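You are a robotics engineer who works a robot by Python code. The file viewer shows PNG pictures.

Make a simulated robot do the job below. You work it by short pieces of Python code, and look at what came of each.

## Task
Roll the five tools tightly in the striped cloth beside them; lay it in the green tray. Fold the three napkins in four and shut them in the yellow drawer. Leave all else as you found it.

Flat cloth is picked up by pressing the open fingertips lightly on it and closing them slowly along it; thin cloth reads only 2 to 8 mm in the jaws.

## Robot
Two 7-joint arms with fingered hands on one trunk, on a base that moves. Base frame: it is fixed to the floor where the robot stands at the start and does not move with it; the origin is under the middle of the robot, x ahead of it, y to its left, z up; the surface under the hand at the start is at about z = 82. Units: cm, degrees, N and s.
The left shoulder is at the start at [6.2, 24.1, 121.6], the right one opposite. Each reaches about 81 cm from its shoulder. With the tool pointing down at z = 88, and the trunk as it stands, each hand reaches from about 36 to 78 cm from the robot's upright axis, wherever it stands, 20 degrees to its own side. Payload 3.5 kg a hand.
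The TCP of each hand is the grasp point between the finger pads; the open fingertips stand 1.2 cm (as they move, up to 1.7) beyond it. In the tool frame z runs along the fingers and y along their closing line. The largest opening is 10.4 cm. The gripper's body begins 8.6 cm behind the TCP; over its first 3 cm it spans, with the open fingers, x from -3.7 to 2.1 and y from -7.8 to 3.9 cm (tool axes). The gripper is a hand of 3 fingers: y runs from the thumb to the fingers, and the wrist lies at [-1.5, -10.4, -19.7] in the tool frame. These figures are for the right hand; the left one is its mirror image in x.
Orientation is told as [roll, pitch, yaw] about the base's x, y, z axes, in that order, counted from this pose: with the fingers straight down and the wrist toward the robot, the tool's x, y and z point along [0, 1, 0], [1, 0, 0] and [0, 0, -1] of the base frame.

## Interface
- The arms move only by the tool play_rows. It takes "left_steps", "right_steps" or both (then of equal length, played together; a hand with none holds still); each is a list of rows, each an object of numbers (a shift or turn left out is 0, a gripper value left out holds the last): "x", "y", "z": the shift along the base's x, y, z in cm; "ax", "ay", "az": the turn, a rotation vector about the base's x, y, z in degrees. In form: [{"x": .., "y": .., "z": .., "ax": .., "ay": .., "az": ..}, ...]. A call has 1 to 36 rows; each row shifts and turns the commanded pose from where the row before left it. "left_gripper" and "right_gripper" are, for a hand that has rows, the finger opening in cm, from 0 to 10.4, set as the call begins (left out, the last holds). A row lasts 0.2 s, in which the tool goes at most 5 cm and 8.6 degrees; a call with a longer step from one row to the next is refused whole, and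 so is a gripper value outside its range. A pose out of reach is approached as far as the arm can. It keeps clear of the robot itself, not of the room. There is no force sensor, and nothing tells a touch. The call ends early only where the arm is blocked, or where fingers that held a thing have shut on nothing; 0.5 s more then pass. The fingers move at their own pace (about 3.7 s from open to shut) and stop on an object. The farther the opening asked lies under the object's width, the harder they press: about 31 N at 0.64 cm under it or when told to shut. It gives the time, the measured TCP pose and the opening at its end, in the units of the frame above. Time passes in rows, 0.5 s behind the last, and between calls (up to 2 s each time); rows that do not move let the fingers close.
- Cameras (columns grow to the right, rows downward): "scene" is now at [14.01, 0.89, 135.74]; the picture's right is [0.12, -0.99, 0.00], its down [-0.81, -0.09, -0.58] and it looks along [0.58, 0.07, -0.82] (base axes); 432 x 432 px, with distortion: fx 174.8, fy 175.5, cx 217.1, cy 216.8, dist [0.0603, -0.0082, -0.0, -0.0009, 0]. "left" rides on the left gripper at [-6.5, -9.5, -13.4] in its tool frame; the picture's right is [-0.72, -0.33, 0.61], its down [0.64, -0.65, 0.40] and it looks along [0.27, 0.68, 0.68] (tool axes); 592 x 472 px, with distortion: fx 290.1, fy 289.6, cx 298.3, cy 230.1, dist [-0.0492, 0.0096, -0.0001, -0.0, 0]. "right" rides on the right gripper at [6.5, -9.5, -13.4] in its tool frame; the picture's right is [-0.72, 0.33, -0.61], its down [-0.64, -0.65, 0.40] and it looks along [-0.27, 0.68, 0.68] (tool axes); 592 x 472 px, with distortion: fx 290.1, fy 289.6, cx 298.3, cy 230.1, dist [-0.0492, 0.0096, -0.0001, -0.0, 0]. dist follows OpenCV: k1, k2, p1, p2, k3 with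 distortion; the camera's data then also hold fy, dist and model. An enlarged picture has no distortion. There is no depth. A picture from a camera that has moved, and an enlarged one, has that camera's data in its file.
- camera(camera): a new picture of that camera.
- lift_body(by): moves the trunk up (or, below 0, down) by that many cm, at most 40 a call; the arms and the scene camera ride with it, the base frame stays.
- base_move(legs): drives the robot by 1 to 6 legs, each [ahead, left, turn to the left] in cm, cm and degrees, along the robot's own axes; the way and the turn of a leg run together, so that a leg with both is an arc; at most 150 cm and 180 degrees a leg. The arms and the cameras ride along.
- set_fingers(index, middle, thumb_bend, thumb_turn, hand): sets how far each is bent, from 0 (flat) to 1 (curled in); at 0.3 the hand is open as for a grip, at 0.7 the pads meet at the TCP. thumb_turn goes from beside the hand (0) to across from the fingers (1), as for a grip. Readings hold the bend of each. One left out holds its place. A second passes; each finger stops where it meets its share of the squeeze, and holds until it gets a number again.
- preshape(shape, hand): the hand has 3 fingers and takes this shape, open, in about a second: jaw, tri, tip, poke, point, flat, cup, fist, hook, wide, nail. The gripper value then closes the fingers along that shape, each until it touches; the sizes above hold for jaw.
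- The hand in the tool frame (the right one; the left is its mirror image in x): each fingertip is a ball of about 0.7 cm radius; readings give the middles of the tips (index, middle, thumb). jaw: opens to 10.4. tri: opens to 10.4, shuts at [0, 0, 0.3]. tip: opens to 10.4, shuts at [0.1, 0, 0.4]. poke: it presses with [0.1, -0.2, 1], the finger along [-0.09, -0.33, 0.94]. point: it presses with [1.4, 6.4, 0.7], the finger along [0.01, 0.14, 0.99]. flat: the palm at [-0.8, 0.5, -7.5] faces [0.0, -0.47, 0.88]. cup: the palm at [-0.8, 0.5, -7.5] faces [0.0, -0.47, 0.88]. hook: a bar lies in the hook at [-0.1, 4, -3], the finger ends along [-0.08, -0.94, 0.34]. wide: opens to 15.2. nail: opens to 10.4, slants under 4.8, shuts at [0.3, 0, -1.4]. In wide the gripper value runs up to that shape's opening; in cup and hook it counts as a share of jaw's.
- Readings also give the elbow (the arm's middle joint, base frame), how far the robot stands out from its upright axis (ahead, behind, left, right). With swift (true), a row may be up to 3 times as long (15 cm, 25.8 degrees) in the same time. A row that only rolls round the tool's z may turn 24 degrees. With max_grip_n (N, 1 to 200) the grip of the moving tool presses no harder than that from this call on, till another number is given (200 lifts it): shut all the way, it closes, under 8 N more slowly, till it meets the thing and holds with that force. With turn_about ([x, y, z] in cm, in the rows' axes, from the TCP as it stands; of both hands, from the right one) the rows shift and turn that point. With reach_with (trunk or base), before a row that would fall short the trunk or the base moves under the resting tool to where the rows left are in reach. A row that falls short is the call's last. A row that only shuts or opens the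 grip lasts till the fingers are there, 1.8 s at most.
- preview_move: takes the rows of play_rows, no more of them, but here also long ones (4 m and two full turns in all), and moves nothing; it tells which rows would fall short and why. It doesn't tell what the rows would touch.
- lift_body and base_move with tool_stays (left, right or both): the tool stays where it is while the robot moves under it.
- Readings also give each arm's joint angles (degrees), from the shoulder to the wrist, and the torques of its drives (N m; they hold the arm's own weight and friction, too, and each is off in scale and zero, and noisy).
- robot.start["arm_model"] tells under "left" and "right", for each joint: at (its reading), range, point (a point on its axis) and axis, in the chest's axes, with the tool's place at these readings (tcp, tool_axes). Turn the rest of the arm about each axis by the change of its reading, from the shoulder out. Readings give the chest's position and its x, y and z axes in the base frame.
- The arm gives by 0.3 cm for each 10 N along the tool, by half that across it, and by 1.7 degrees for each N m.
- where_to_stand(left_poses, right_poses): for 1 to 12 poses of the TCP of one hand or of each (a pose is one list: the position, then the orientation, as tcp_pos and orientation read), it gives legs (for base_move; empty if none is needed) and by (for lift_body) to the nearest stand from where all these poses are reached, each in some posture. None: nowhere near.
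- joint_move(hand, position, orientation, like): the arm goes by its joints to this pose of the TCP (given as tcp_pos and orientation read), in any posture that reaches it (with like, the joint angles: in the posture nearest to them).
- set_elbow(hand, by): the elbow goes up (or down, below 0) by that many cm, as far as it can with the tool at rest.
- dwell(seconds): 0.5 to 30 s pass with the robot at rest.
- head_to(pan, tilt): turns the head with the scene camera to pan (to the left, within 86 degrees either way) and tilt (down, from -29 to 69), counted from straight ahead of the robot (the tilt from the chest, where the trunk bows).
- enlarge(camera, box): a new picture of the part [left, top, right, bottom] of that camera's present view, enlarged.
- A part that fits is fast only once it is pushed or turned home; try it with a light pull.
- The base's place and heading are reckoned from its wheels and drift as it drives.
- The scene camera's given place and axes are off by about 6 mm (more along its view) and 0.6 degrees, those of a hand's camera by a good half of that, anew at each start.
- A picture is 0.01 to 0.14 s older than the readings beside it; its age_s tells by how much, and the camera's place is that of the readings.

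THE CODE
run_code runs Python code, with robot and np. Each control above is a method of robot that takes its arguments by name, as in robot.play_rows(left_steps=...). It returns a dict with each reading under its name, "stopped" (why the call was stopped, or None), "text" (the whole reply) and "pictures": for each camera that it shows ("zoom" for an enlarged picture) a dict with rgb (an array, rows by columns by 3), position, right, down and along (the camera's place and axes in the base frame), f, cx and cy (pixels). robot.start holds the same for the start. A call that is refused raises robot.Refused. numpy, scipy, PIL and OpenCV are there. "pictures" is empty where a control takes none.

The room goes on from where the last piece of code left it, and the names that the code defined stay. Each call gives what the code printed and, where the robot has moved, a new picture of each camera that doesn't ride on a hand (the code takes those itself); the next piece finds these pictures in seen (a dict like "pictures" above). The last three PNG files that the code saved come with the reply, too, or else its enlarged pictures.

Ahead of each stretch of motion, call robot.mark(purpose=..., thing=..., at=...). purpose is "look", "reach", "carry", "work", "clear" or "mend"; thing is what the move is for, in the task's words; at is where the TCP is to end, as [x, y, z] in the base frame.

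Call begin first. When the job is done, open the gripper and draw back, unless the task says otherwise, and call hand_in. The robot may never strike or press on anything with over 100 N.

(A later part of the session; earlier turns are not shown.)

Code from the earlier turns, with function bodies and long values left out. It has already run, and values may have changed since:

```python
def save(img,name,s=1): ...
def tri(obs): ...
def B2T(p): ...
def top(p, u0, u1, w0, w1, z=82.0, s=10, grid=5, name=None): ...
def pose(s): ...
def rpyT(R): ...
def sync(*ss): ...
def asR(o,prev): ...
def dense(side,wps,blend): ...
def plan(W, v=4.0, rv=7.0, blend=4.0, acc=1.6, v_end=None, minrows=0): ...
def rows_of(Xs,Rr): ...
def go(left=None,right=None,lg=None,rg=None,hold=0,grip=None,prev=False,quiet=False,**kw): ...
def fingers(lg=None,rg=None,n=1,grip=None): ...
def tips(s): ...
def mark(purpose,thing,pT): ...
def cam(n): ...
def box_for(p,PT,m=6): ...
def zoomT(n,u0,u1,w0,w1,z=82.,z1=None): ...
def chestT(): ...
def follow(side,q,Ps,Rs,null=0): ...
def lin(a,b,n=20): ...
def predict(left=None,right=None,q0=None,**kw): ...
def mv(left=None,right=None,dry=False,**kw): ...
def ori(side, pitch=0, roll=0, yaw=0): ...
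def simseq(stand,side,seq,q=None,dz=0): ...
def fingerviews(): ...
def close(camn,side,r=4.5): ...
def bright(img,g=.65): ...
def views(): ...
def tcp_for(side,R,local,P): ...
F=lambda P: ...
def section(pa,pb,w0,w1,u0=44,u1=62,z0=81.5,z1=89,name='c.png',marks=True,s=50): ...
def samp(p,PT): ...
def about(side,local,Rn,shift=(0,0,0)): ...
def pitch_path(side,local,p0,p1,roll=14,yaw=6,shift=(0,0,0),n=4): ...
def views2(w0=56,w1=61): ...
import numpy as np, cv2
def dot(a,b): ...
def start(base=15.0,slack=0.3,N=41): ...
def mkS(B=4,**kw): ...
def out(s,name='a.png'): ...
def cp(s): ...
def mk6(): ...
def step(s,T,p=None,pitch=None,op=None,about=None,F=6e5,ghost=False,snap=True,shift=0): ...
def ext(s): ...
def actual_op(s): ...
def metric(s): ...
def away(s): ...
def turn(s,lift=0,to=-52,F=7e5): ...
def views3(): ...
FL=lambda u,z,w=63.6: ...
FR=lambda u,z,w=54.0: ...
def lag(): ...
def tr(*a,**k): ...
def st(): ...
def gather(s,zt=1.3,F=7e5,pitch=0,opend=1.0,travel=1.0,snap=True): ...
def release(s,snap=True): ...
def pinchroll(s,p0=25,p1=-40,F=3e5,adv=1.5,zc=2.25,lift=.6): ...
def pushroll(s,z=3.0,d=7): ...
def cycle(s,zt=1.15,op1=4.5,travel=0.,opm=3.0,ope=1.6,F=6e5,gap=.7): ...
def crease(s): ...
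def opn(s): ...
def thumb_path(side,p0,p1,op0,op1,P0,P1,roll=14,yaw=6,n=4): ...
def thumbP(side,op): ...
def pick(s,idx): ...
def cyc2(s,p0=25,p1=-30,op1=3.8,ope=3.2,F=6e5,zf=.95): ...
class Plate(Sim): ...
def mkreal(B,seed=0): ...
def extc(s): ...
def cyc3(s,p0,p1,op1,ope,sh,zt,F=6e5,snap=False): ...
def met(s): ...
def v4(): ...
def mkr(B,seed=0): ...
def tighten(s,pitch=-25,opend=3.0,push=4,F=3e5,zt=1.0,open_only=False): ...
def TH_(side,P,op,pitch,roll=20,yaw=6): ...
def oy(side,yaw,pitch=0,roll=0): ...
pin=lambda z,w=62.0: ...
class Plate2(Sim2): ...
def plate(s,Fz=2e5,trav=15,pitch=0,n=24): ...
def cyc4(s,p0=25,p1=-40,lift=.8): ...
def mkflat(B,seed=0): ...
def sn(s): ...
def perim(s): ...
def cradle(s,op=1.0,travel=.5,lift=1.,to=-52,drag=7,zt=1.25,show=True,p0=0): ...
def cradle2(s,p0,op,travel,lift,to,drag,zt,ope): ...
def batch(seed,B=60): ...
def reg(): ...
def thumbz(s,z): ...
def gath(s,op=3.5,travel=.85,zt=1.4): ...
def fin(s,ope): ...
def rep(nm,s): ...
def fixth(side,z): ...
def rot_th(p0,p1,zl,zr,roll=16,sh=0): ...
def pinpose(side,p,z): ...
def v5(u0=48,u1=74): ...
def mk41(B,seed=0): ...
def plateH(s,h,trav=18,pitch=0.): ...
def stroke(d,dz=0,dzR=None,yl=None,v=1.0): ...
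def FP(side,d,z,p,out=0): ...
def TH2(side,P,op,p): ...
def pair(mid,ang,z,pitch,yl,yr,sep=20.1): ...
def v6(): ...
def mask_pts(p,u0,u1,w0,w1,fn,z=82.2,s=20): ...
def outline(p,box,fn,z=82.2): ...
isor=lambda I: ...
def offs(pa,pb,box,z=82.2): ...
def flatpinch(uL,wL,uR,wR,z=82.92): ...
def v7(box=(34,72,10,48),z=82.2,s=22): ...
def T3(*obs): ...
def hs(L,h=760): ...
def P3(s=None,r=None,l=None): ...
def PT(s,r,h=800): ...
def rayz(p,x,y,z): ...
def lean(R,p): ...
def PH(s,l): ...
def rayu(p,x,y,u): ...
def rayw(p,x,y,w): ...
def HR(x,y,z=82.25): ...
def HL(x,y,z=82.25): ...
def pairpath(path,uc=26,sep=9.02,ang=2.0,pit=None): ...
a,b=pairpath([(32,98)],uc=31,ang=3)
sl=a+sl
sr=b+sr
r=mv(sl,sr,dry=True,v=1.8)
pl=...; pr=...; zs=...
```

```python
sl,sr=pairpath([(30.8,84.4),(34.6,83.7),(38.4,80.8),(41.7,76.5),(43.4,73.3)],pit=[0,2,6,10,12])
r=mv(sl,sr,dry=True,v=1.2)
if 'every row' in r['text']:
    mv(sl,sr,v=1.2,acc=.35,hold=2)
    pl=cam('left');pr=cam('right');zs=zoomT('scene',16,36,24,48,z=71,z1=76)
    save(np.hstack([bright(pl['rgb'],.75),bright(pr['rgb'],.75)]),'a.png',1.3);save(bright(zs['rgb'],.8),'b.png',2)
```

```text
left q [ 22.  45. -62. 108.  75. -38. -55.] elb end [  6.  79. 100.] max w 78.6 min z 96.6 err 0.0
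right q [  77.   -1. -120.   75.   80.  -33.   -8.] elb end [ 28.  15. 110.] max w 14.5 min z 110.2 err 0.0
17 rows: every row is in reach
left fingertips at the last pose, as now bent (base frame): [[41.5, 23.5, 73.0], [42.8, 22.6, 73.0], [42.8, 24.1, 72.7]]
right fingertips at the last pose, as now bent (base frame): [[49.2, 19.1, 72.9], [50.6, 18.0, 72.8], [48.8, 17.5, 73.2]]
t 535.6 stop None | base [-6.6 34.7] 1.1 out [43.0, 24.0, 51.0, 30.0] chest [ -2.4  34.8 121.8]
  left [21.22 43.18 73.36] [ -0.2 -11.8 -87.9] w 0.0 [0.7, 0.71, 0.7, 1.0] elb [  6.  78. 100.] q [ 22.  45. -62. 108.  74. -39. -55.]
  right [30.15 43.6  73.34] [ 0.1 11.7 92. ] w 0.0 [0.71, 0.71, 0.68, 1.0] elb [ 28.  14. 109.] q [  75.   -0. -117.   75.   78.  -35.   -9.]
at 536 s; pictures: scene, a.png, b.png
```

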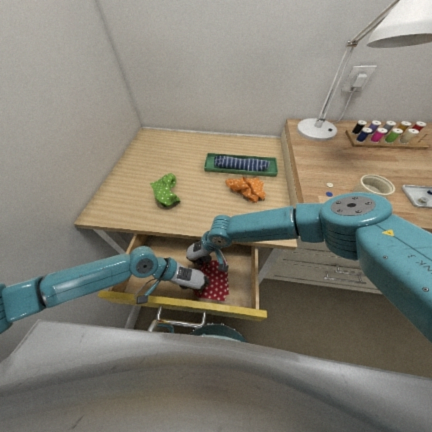

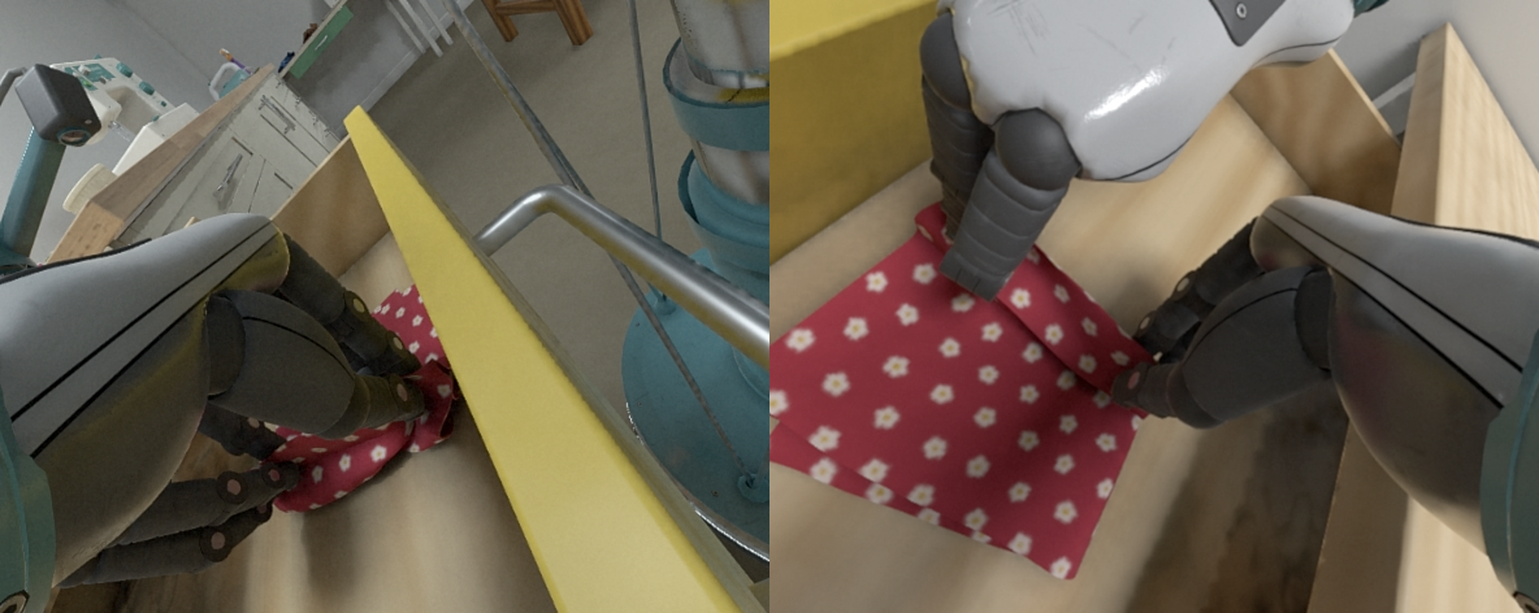

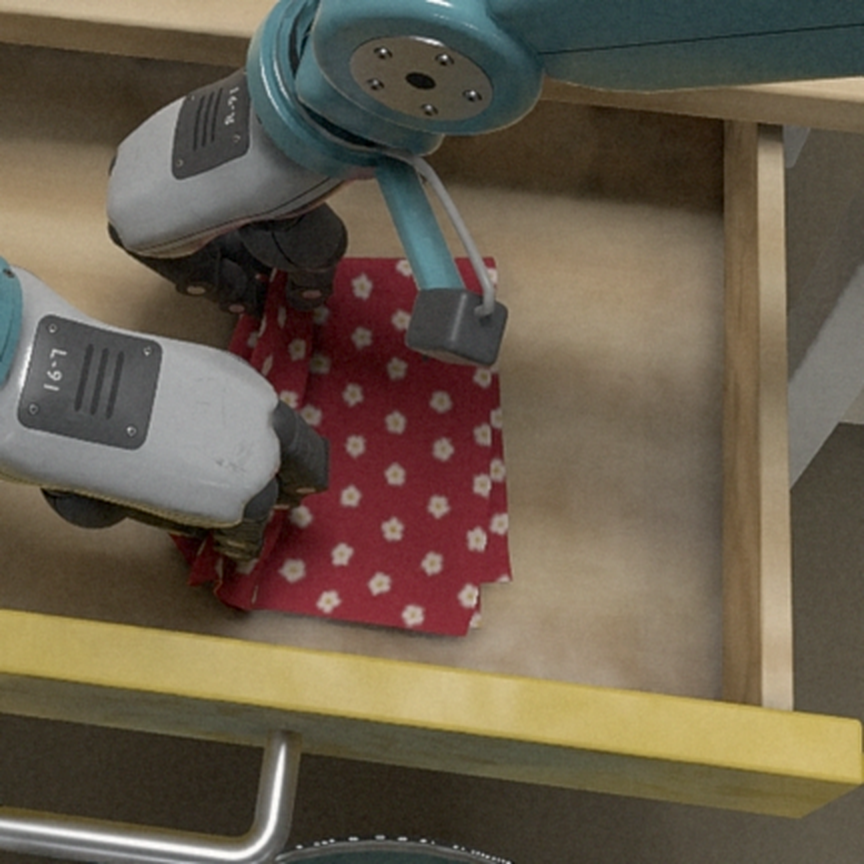

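```python
print(T3((zs,497/2,258/2),(pr,(1075-769.6)/1.3,578/1.3)),T3((zs,492/2,275/2),(pr,(1062-769.6)/1.3,567/1.3)),T3((zs,395/2,474/2),(pr,(888-769.6)/1.3,417/1.3)),T3((zs,437/2,505/2),(pr,(824-769.6)/1.3,438/1.3)))
za=zoomT('left',18,33,40,48,z=71,z1=74);zb=zoomT('scene',17,24,39,49,z=71,z1=74)
save(hs([zb,za],760),'a.png',1)
```

```text
(array([33.6, 35.3, 70.1]), array([0.01, 0.01])) (array([32.9, 35.5, 69.9]), array([0.05, 0.05])) (array([23.2, 37.4, 75.8]), array([0.76, 0.76])) (array([22.4, 36. , 75.8]), array([0.57, 0.57]))
at 536 s; pictures: a.png
```

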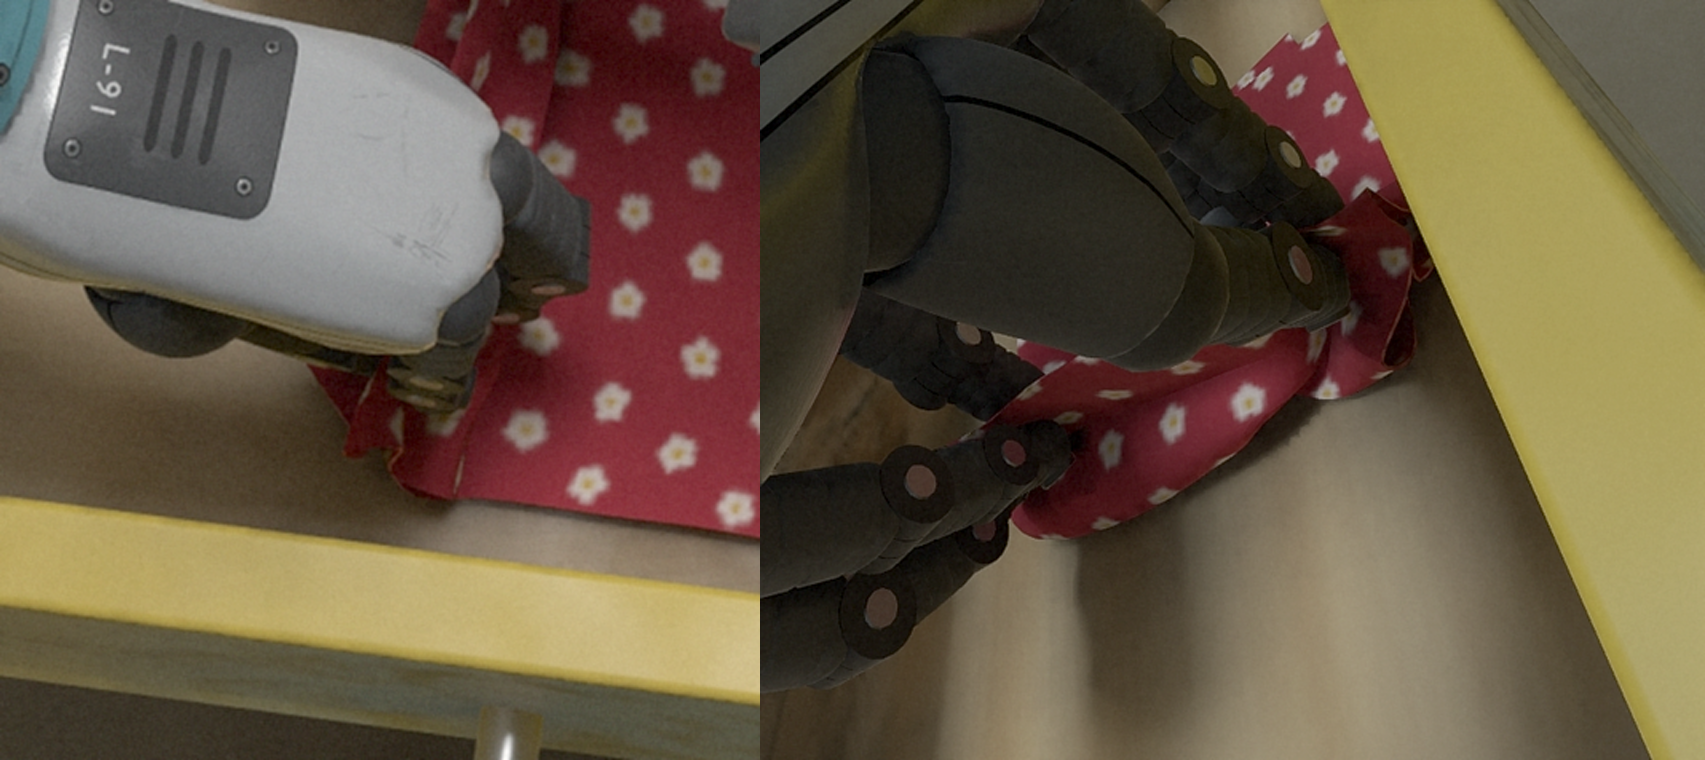

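```python
sl,sr=pairpath([(46.5,73.2),(49.2,72.3)],pit=[12,12])
r=mv(sl,sr,dry=True,v=1.0)
if 'every row' in r['text']:
    mv(sl,sr,v=1.0,acc=.35,hold=2)
    pl=cam('left');pr=cam('right');zs=zoomT('scene',16,36,30,54,z=70,z1=76)
    save(np.hstack([bright(pl['rgb'],.75),bright(pr['rgb'],.75)]),'a.png',1.3);save(bright(zs['rgb'],.8),'b.png',2)
```

```text
left q [ 19.  52. -60. 106.  89. -37. -71.] elb end [  5.  81. 102.] max w 81.4 min z 99.7 err 0.0
right q [  70.  -12. -115.   59.   83.  -37.  -16.] elb end [ 25.  20. 108.] max w 19.9 min z 107.7 err 0.0
7 rows: every row is in reach
left fingertips at the last pose, as now bent (base frame): [[44.5, 28.4, 72.0], [46.0, 27.5, 72.0], [45.9, 29.0, 71.7]]
right fingertips at the last pose, as now bent (base frame): [[52.4, 23.9, 71.9], [53.7, 22.8, 71.8], [52.0, 22.4, 72.2]]
t 537.9 stop None | base [-6.6 34.7] 1.1 out [43.0, 24.0, 54.0, 30.0] chest [ -2.4  34.8 121.9]
  left [21.03 49.05 72.33] [ -0.2 -11.8 -87.9] w 0.0 [0.7, 0.71, 0.7, 1.0] elb [  5.  81. 102.] q [ 20.  52. -60. 105.  89. -37. -71.]
  right [29.98 49.4  72.37] [ 0.1 11.8 92. ] w 0.0 [0.71, 0.71, 0.68, 1.0] elb [ 24.  19. 105.] q [  63.   -9. -102.   60.   71.  -45.  -18.]
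at 538 s; pictures: scene, a.png, b.png
```

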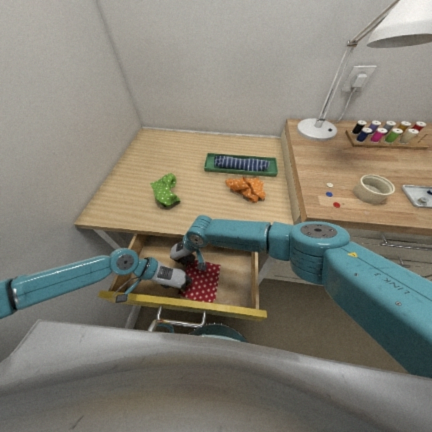

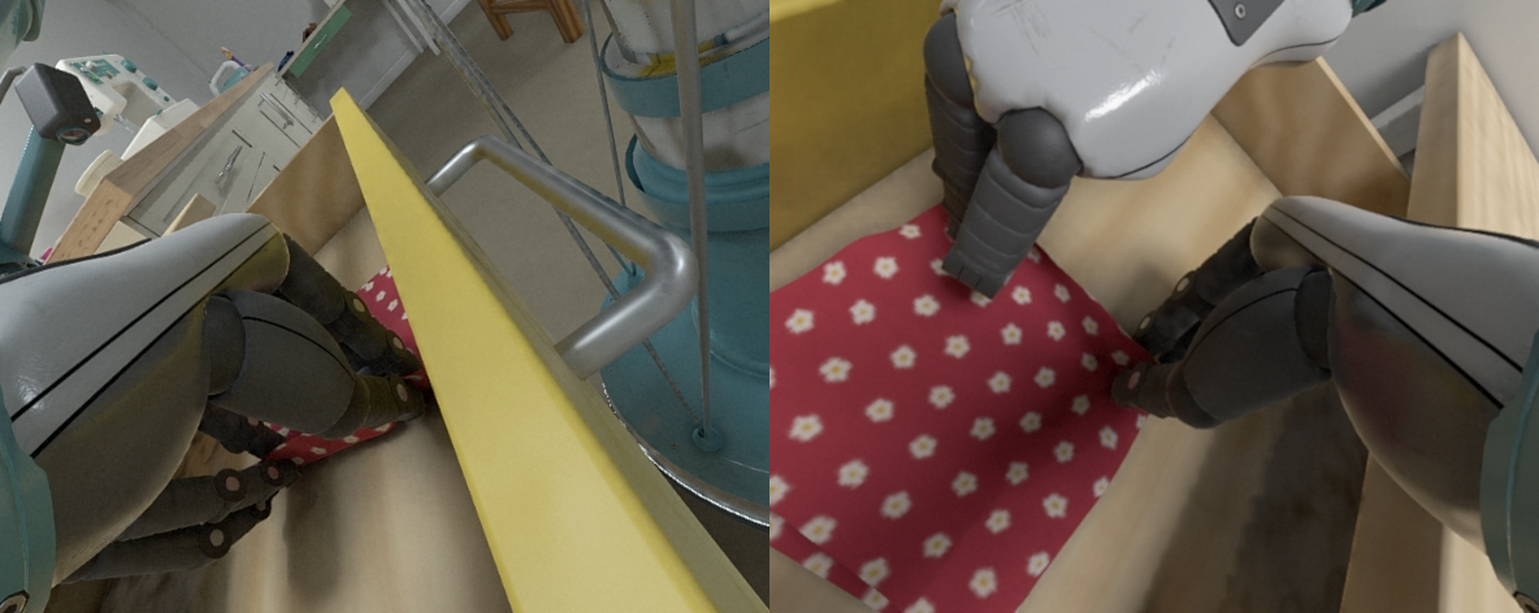

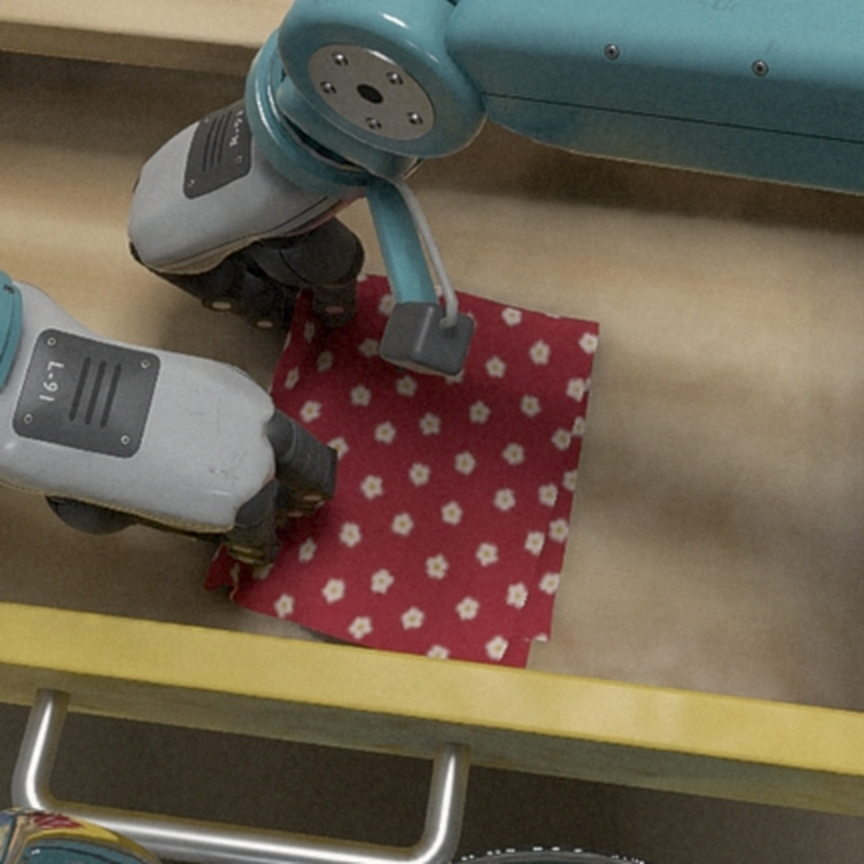

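```python
def blobs(p,amin=20,amax=4000,mask=None):
    im=p['rgb'].astype(np.float32);mn=im.min(2);mx=im.max(2)
    hsv=cv2.cvtColor(p['rgb'],cv2.COLOR_RGB2HSV);S_=hsv[...,1].astype(float)
    col=(S_>120).astype(np.uint8)
    n,lab,stt,cen=cv2.connectedComponentsWithStats((1-col).astype(np.uint8),connectivity=4)
    # holes in the coloured cloth
    out=[]
    for i in range(1,n):
        x,y,w,h,a=stt[i]
        if amin<=a<=amax and x>0 and y>0 and x+w<lab.shape[1] and y+h<lab.shape[0] and max(w,h)<3.2*min(w,h):
            m=(lab[y:y+h,x:x+w]==i).astype(np.uint8);cs=cv2.findContours(m,cv2.RETR_EXTERNAL,cv2.CHAIN_APPROX_NONE)[0][0];M=cv2.moments(cs)
            if M['m00']>0: out.append((x+M['m10']/M['m00'],y+M['m01']/M['m00']))
    return np.array(out)
def hmap(pa,pb,z0,dz=(-.6,2.5),tol=.2,amin=(12,20)):
    A=blobs(pa,amin[0]);B=blobs(pb,amin[1]);out=[]
    for a in A:
        best=None
        for b in B:
            X,res=tri([(pa,*a),(pb,*b)])
            if z0+dz[0]<X[2]<z0+dz[1] and res[0]<tol and(best is None or res[0]<best[1]): best=(X,res[0])
        if best: out.append(np.r_[B2T(best[0]),best[1]])
    return np.array(out)
def showh(p,Hs,box,z,s=36,name='c.png'):
    im=bright(top(p,*box,z=z,s=s,grid=2),.75).copy()
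    for u,w,zz,_ in Hs: cv2.putText(im,'%.1f'%(zz-z),(int((box[3]-w)*s)-12,int((box[1]-u)*s)+26),0,.6,(0,255,255),2,cv2.LINE_AA)
    save(im,name)
zs=zoomT('scene',17,34,35,52,z=70,z1=73);zr=zoomT('right',18,33,36,50,z=70,z1=72)
Hs=hmap(zs,zr,70.1);print(len(Hs));showh(zs,Hs,(15,36,32,54),70.1)
```

```text
20
at 538 s; pictures: c.png
```

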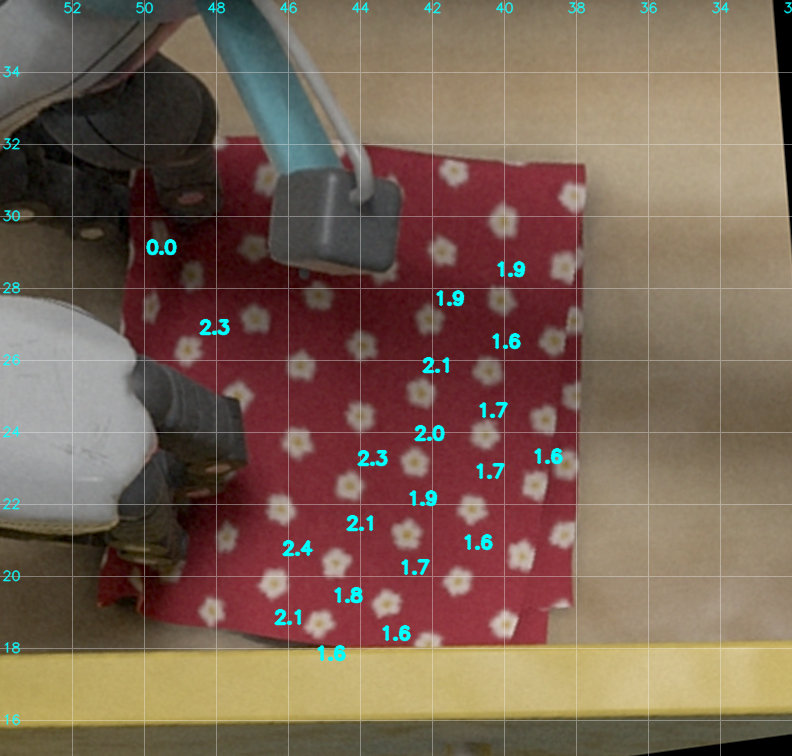

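```python
sl,sr=pairpath([(48,76),(45.5,79.3)],pit=[8,4])
mark('look','red napkin',(30,45.5,79.3))
mv(sl,sr,v=1.2,acc=.4,hold=1,quiet=True)
pl=cam('left');pr=cam('right');za=zoomT('left',18,33,36,47,z=70,z1=78)
save(np.hstack([bright(pl['rgb'],.7),bright(pr['rgb'],.75)]),'a.png',1.3);save(bright(za['rgb'],.6),'b.png',1.7)
```

```text
at 541 s; pictures: scene, a.png, b.png
```

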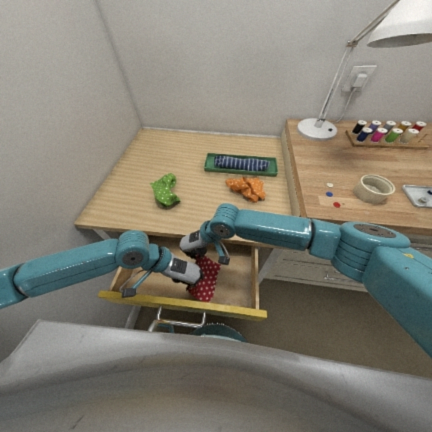

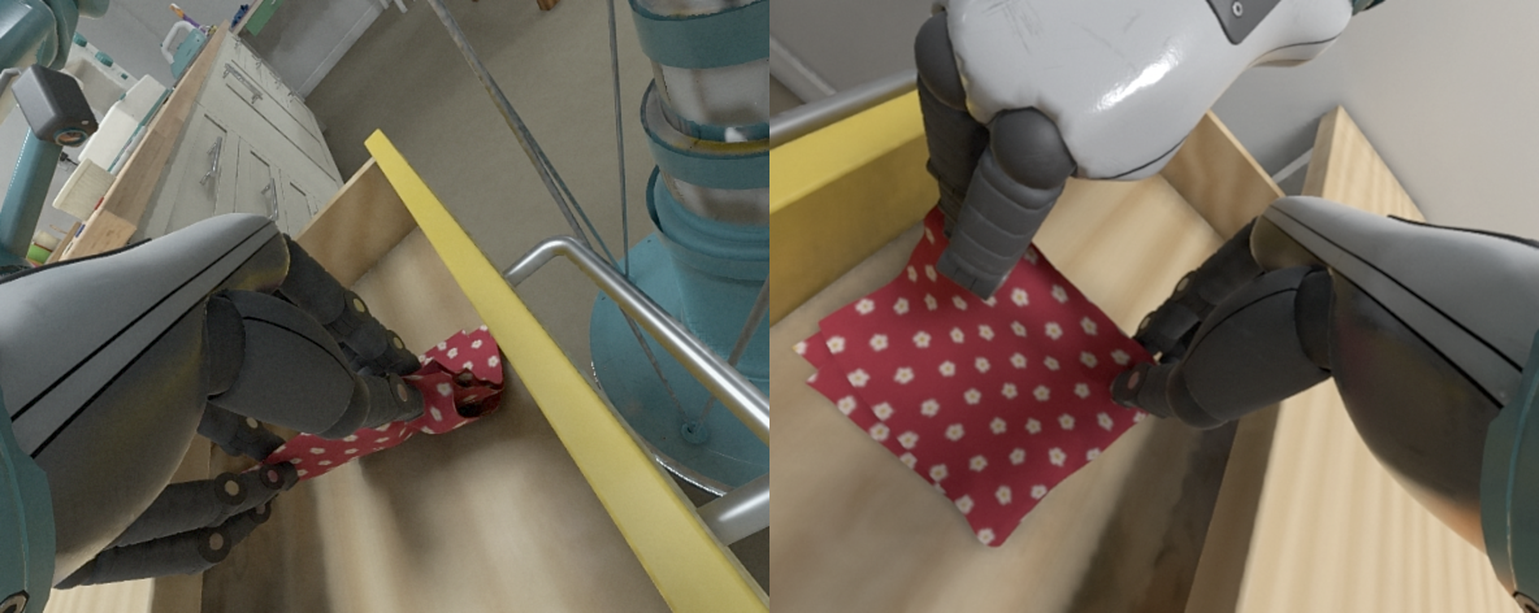

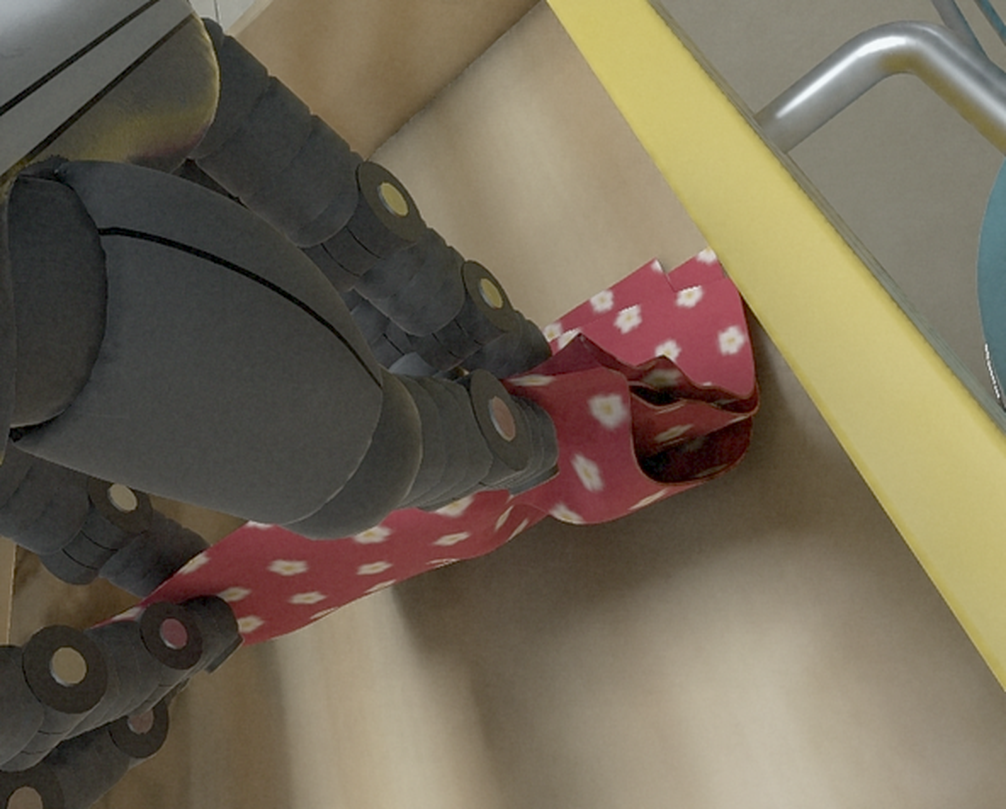

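```python
sl,sr=pairpath([(48.3,75.6),(49.8,72.3)],pit=[8,12],uc=26.6)
mark('carry','red napkin',(30.5,49.8,72.3))
mv(sl,sr,v=1.3,acc=.4,quiet=True)
mark('clear','red napkin',(33,38,90))
fingers(lg=1.8,rg=1.8,n=4)
a,b=pairpath([(50.3,75.5)],pit=[12],uc=26.6)
sl=a+[((23,49,80),oy('left',-70,-5)),((25,47,82),oy('left',-45,0))]
sr=b+[((30.3,45,84),oy('right',90,5)),((33,33,91),oy('right',65,0))]
r=mv(sl,sr,dry=True,v=2)
if 'every row' in r['text']:
    mv(sl,sr,v=2,acc=.6,lg=4.5,rg=3)
    pl=cam('left');pr=cam('right');zs=zoomT('scene',16,36,32,56,z=70,z1=74)
    save(np.hstack([bright(pl['rgb'],.75),bright(pr['rgb'],.75)]),'a.png',1.3);save(bright(top(zs,14,38,30,58,z=70.6,s=30,grid=2),.75),'b.png',1)
```

```text
left q [ 13.  45. -47. 134.  25. -65.  16.] elb end [ 3. 79. 99.] max w 83.5 min z 99.1 err 0.0
right q [ 67.  36. -79. 120.  55. -60.  19.] elb end [ 23.  -4. 109.] max w 19.5 min z 103.4 err 0.0
15 rows: every row is in reach
left fingertips at the last pose, as now bent (base frame): [[47.0, 22.7, 81.6], [48.7, 23.0, 81.6], [47.0, 26.0, 81.7]]
right fingertips at the last pose, as now bent (base frame): [[46.9, 9.6, 90.6], [47.9, 8.2, 90.6], [44.4, 7.5, 90.7]]
t 548.9 stop None | base [-6.6 34.7] 1.1 out [44.0, 24.0, 51.0, 46.0] chest [ -2.4  34.8 121.8]
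  left [24.91 47.02 82.08] [ -0.1  -0.3 -45.1] w 4.4 [0.53, 0.53, 0.54, 1.0] elb [ 3. 79. 99.] q [ 13.  45. -46. 134.  25. -64.  16.]
  right [32.98 32.99 91.09] [ 0.   0.  65.2] w 2.99 [0.58, 0.58, 0.59, 1.0] elb [ 23.  -4. 109.] q [ 68.  36. -80. 120.  55. -60.  19.]
at 549 s; pictures: scene, a.png, b.png
```

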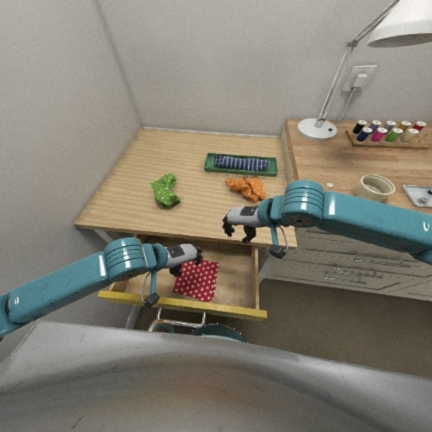

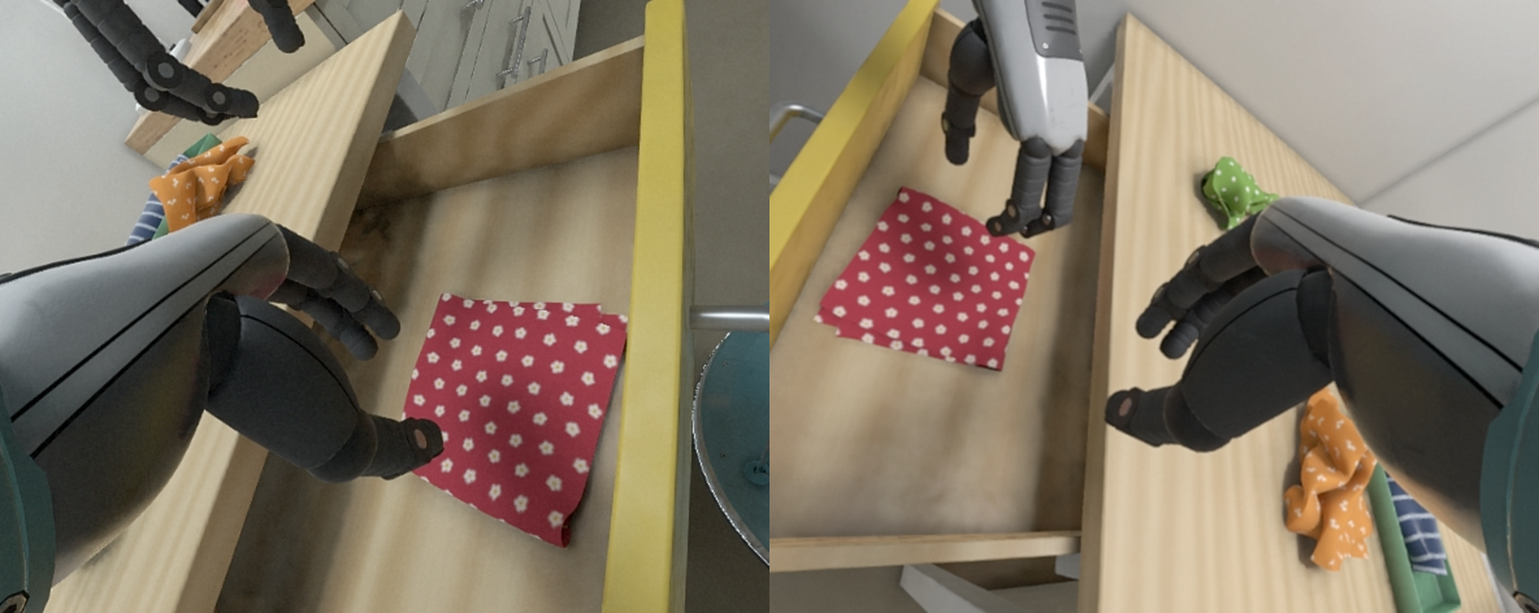

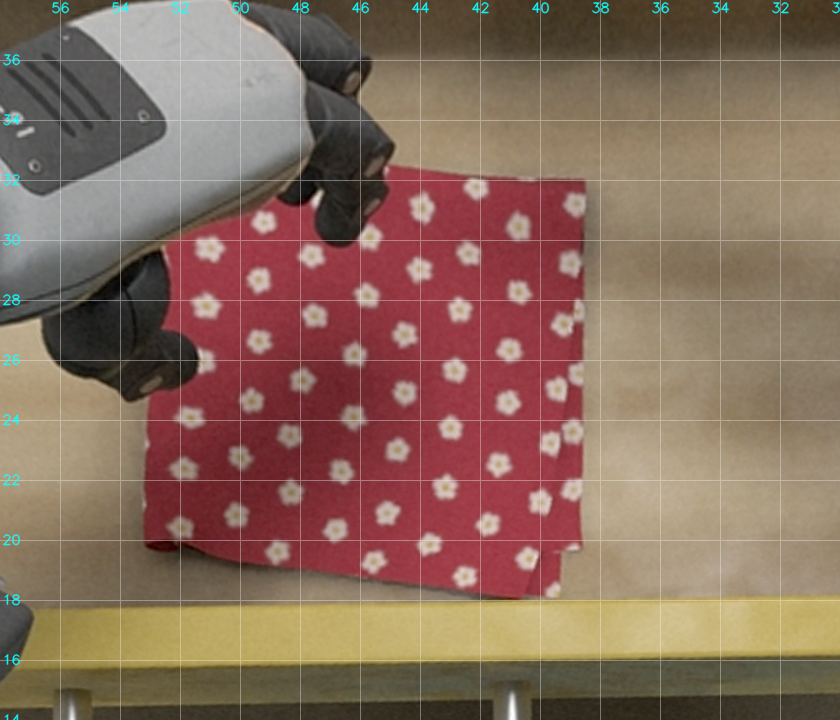

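```python
def LR(l,r): return T3((pl,l[0]/1.3,l[1]/1.3),(pr,(r[0]-769.6)/1.3,r[1]/1.3))
print(LR((443,293),(1003,372)),LR((600,303),(837,335)),LR((566,547),(902,186)),LR((548,341),(886,330)))
Hs=hmap(pl,pr,70.6,dz=(-1,2),tol=.15,amin=(15,15));print(np.round(Hs,1))
RS=oy('left',0,3,1)
mv([((26.3,45.8,76),RS),((26.3,45.8,71.8),RS),((26,61,71.8),RS),((26.5,60,84),RS)],None,dry=True,v=1.5)
```

```text
(array([31.5, 38.2, 71.7]), array([0.17, 0.17])) (array([19.5, 38.6, 71. ]), array([0.01, 0.01])) (array([19.3, 52.6, 72.3]), array([0.04, 0.04])) (array([22.6, 40.7, 69.3]), array([0.42, 0.42]))
[[29.8 40.5 72.   0.1]
 [21.  39.9 71.2  0.1]
 [27.9 40.6 71.3  0. ]
 [19.1 40.3 71.2  0.1]
 [26.  40.9 71.2  0. ]
 [24.3 41.  71.2  0.1]
 [22.2 41.3 71.2  0.1]
 [29.1 42.2 71.5  0. ]
 [20.2 41.6 71.3  0.1]
 [27.3 42.6 71.2  0. ]
 [25.3 42.7 71.2  0. ]
 [30.4 43.7 71.9  0. ]
 [23.4 42.9 71.1  0.1]
 [28.6 43.9 71.3  0.1]
 [21.5 43.1 71.2  0.1]
 [26.5 44.4 71.1  0.1]
 [19.6 43.6 71.3  0.1]
 [24.6 44.4 71.1  0.1]
 [29.6 45.5 71.5  0. ]
 [22.7 44.6 71.2  0. ]
 [27.8 45.6 71.2  0. ]
 [20.6 45.  71.2  0.1]
 [30.9 47.  71.6  0. ]
 [25.9 46.  71.2  0. ]
 [23.8 46.1 71.3  0. ]
 [19.  45.4 71.4  0.1]
 [29.1 47.4 71.4  0. ]
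 [27.1 47.3 71.3  0. ]
 [21.9 46.5 71.4  0.1]
 [24.9 47.7 71.5  0. ]
 [20.  46.7 71.3  0.1]
 [23.  48.1 71.7  0.1]
 [26.2 49.1 71.6  0. ]
 [21.2 48.1 71.6  0.1]
 [24.2 49.3 71.7  0. ]
 [27.3 50.8 71.8  0. ]
 [22.3 49.7 72.   0. ]
 [25.5 50.9 71.8  0. ]
 [20.4 49.8 71.8  0.1]
 [23.6 51.3 72.   0. ]
 [19.9 51.5 72.5  0.1]]
left q [ -3.  53. -25. 140.  15. -76.  52.] elb end [ -2.  82. 102.] max w 82.2 min z 92.7 err 0.0
27 rows: every row is in reach
left fingertips at the last pose, as now bent (base frame): [[58.1, 32.0, 83.5], [59.0, 33.5, 83.5], [53.5, 35.9, 83.9]]
at 549 s; pictures: scene
```

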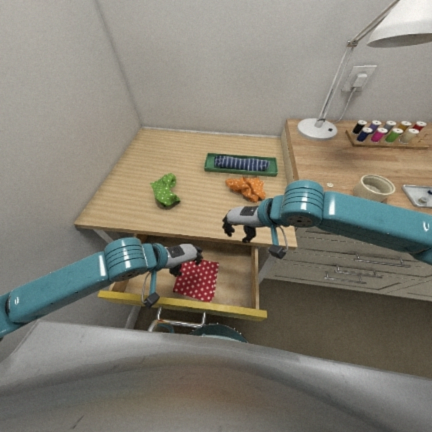

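```python
RS=oy('left',0,1,1)
mark('carry','red napkin',(26,60.5,72))
tr([((26,45.8,76),RS),((26,45.5,73),RS),((26,45.5,71.95),RS)],None,v=1.6,acc=.45,quiet=True);st()
if lag()[0]>.05:
    tr([((26.3,60.4,71.95),RS)],None,v=1.2,acc=.3,quiet=True);st()
pl=cam('left');pr=cam('right');save(np.hstack([bright(pl['rgb'],.75),bright(pr['rgb'],.75)]),'a.png',1.3)
```

```text
4.4 2.99 [0.04, 0.05] [[28.95, 71.55], [28.74, 71.52], [22.92, 71.78]] [[33.38, 90.68], [34.9, 90.73], [32.09, 90.71]] None
at 552 s; pictures: scene, a.png
```

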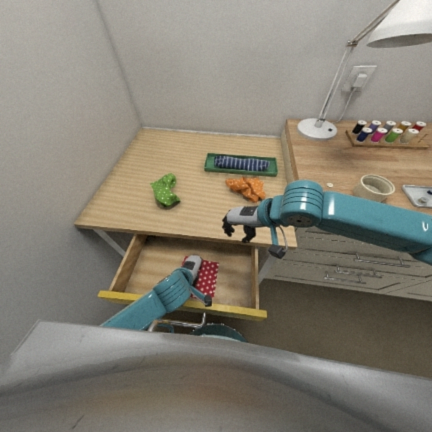

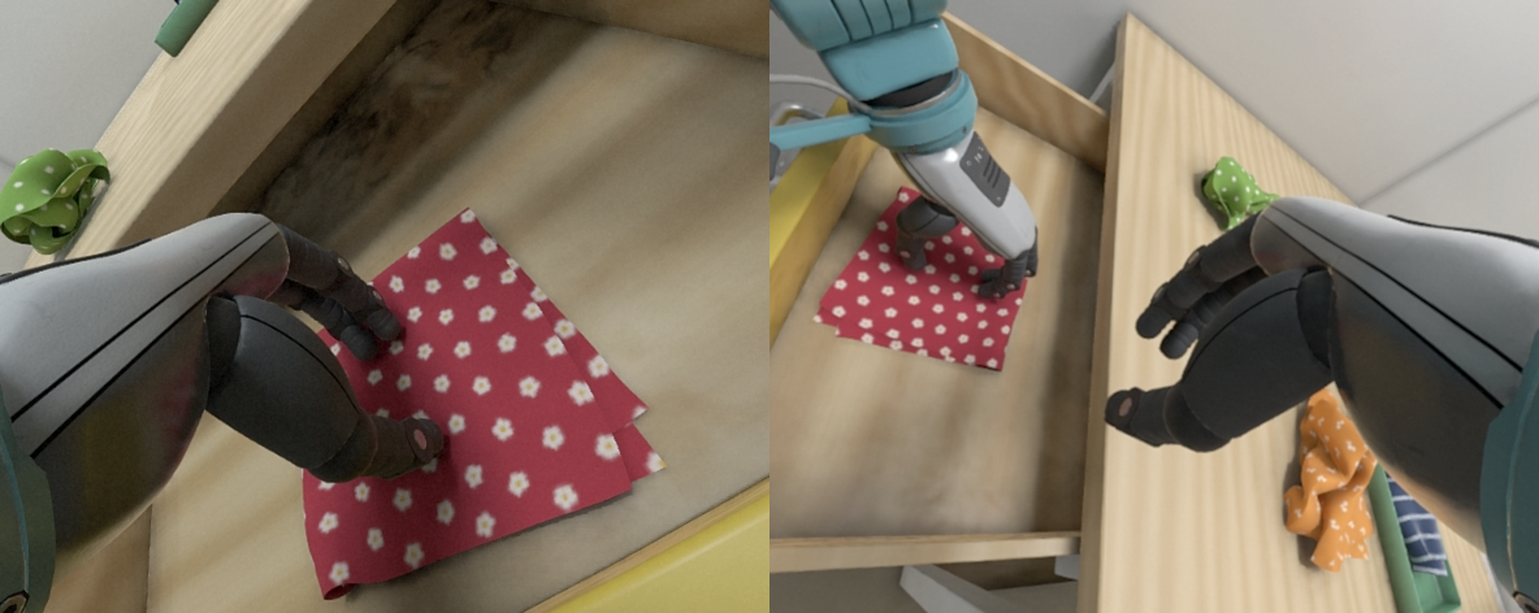

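```python
RS=oy('left',0,-1,1)
tr([((26,45.5,71.55),RS)],None,v=.4,acc=.3,quiet=True);st()
if lag()[0]>.08:
    tr([((26.3,60.4,71.55),RS)],None,v=1.2,acc=.3,quiet=True);st()
pl=cam('left');pr=cam('right');save(np.hstack([bright(pl['rgb'],.75),bright(pr['rgb'],.75)]),'a.png',1.3)
```

```text
4.43 2.99 [0.19, 0.06] [[29.01, 71.4], [28.79, 71.36], [22.99, 71.42]] [[33.38, 90.69], [34.9, 90.74], [32.09, 90.72]] None
4.64 2.99 [0.13, 0.05] [[29.28, 71.34], [29.22, 71.45], [23.1, 71.37]] [[33.38, 90.68], [34.9, 90.73], [32.09, 90.71]] None
at 556 s; pictures: scene, a.png
```

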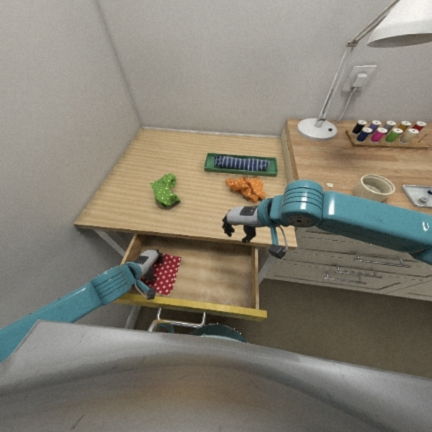

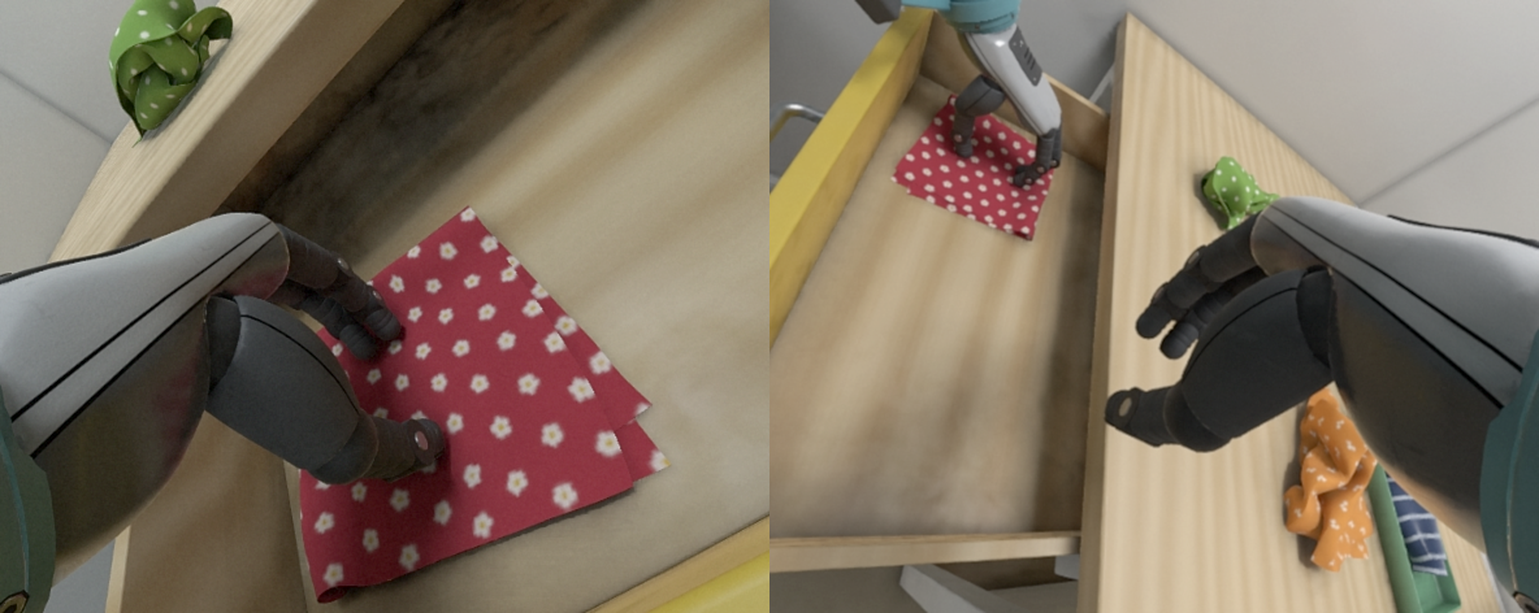

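```python
sl=[((26.5,60,78),RS),((30,55,88),oy('left',0,0)),((45,48,95),oy('left',-20,-8))]
sr=[((36,30,92),oy('right',60,0)),((42,25,93),oy('right',50,-4)),((50,20,94),oy('right',35,-8))]
r=mv(sl,sr,dry=True,v=2.5)
if 'every row' in r['text']:
    mark('reach','orange napkin',(58,24,84))
    mv(sl,sr,v=2.5,acc=.6,lg=3)
    zs=zoomT('scene',53,69,21,41,z1=86);zr=zoomT('right',53,69,21,41,z1=86);zl=zoomT('left',53,69,21,41,z1=86)
    save(hs([zs,zr],760),'a.png',1);save(hs([zl],760),'b.png',1);top(zs,50,72,18,44,z=82.3,s=32,grid=2,name='c.png')
```

```text
left q [ 40.  28. -36. 117.  27. -82.  26.] elb end [ 16.  72. 100.] max w 80.6 min z 97.6 err 0.0
right q [ 69.  47. -70. 101.  56. -50.  22.] elb end [ 21.  -9. 112.] max w -4.3 min z 109.3 err 0.0
16 rows: every row is in reach
left fingertips at the last pose, as now bent (base frame): [[65.6, 10.9, 95.1], [66.9, 11.9, 95.2], [62.6, 16.2, 94.3]]
right fingertips at the last pose, as now bent (base frame): [[54.7, -11.5, 94.0], [54.7, -13.2, 94.0], [50.2, -12.1, 93.5]]
t 560.4 stop None | base [-6.6 34.7] 1.1 out [62.0, 24.0, 44.0, 52.0] chest [ -2.4  34.8 121.8]
  left [44.94 48.02 95.05] [  0.1  -7.9 -20.1] w 3.06 [0.59, 0.59, 0.58, 1.0] elb [ 16.  72. 100.] q [ 40.  27. -35. 117.  27. -82.  26.]
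  right [50.02 20.04 94.07] [ 0.2 -8.1 35.2] w 2.99 [0.58, 0.58, 0.59, 1.0] elb [ 21.  -9. 112.] q [ 69.  47. -70. 101.  56. -50.  22.]
at 560 s; pictures: scene, a.png, b.png, c.png
```

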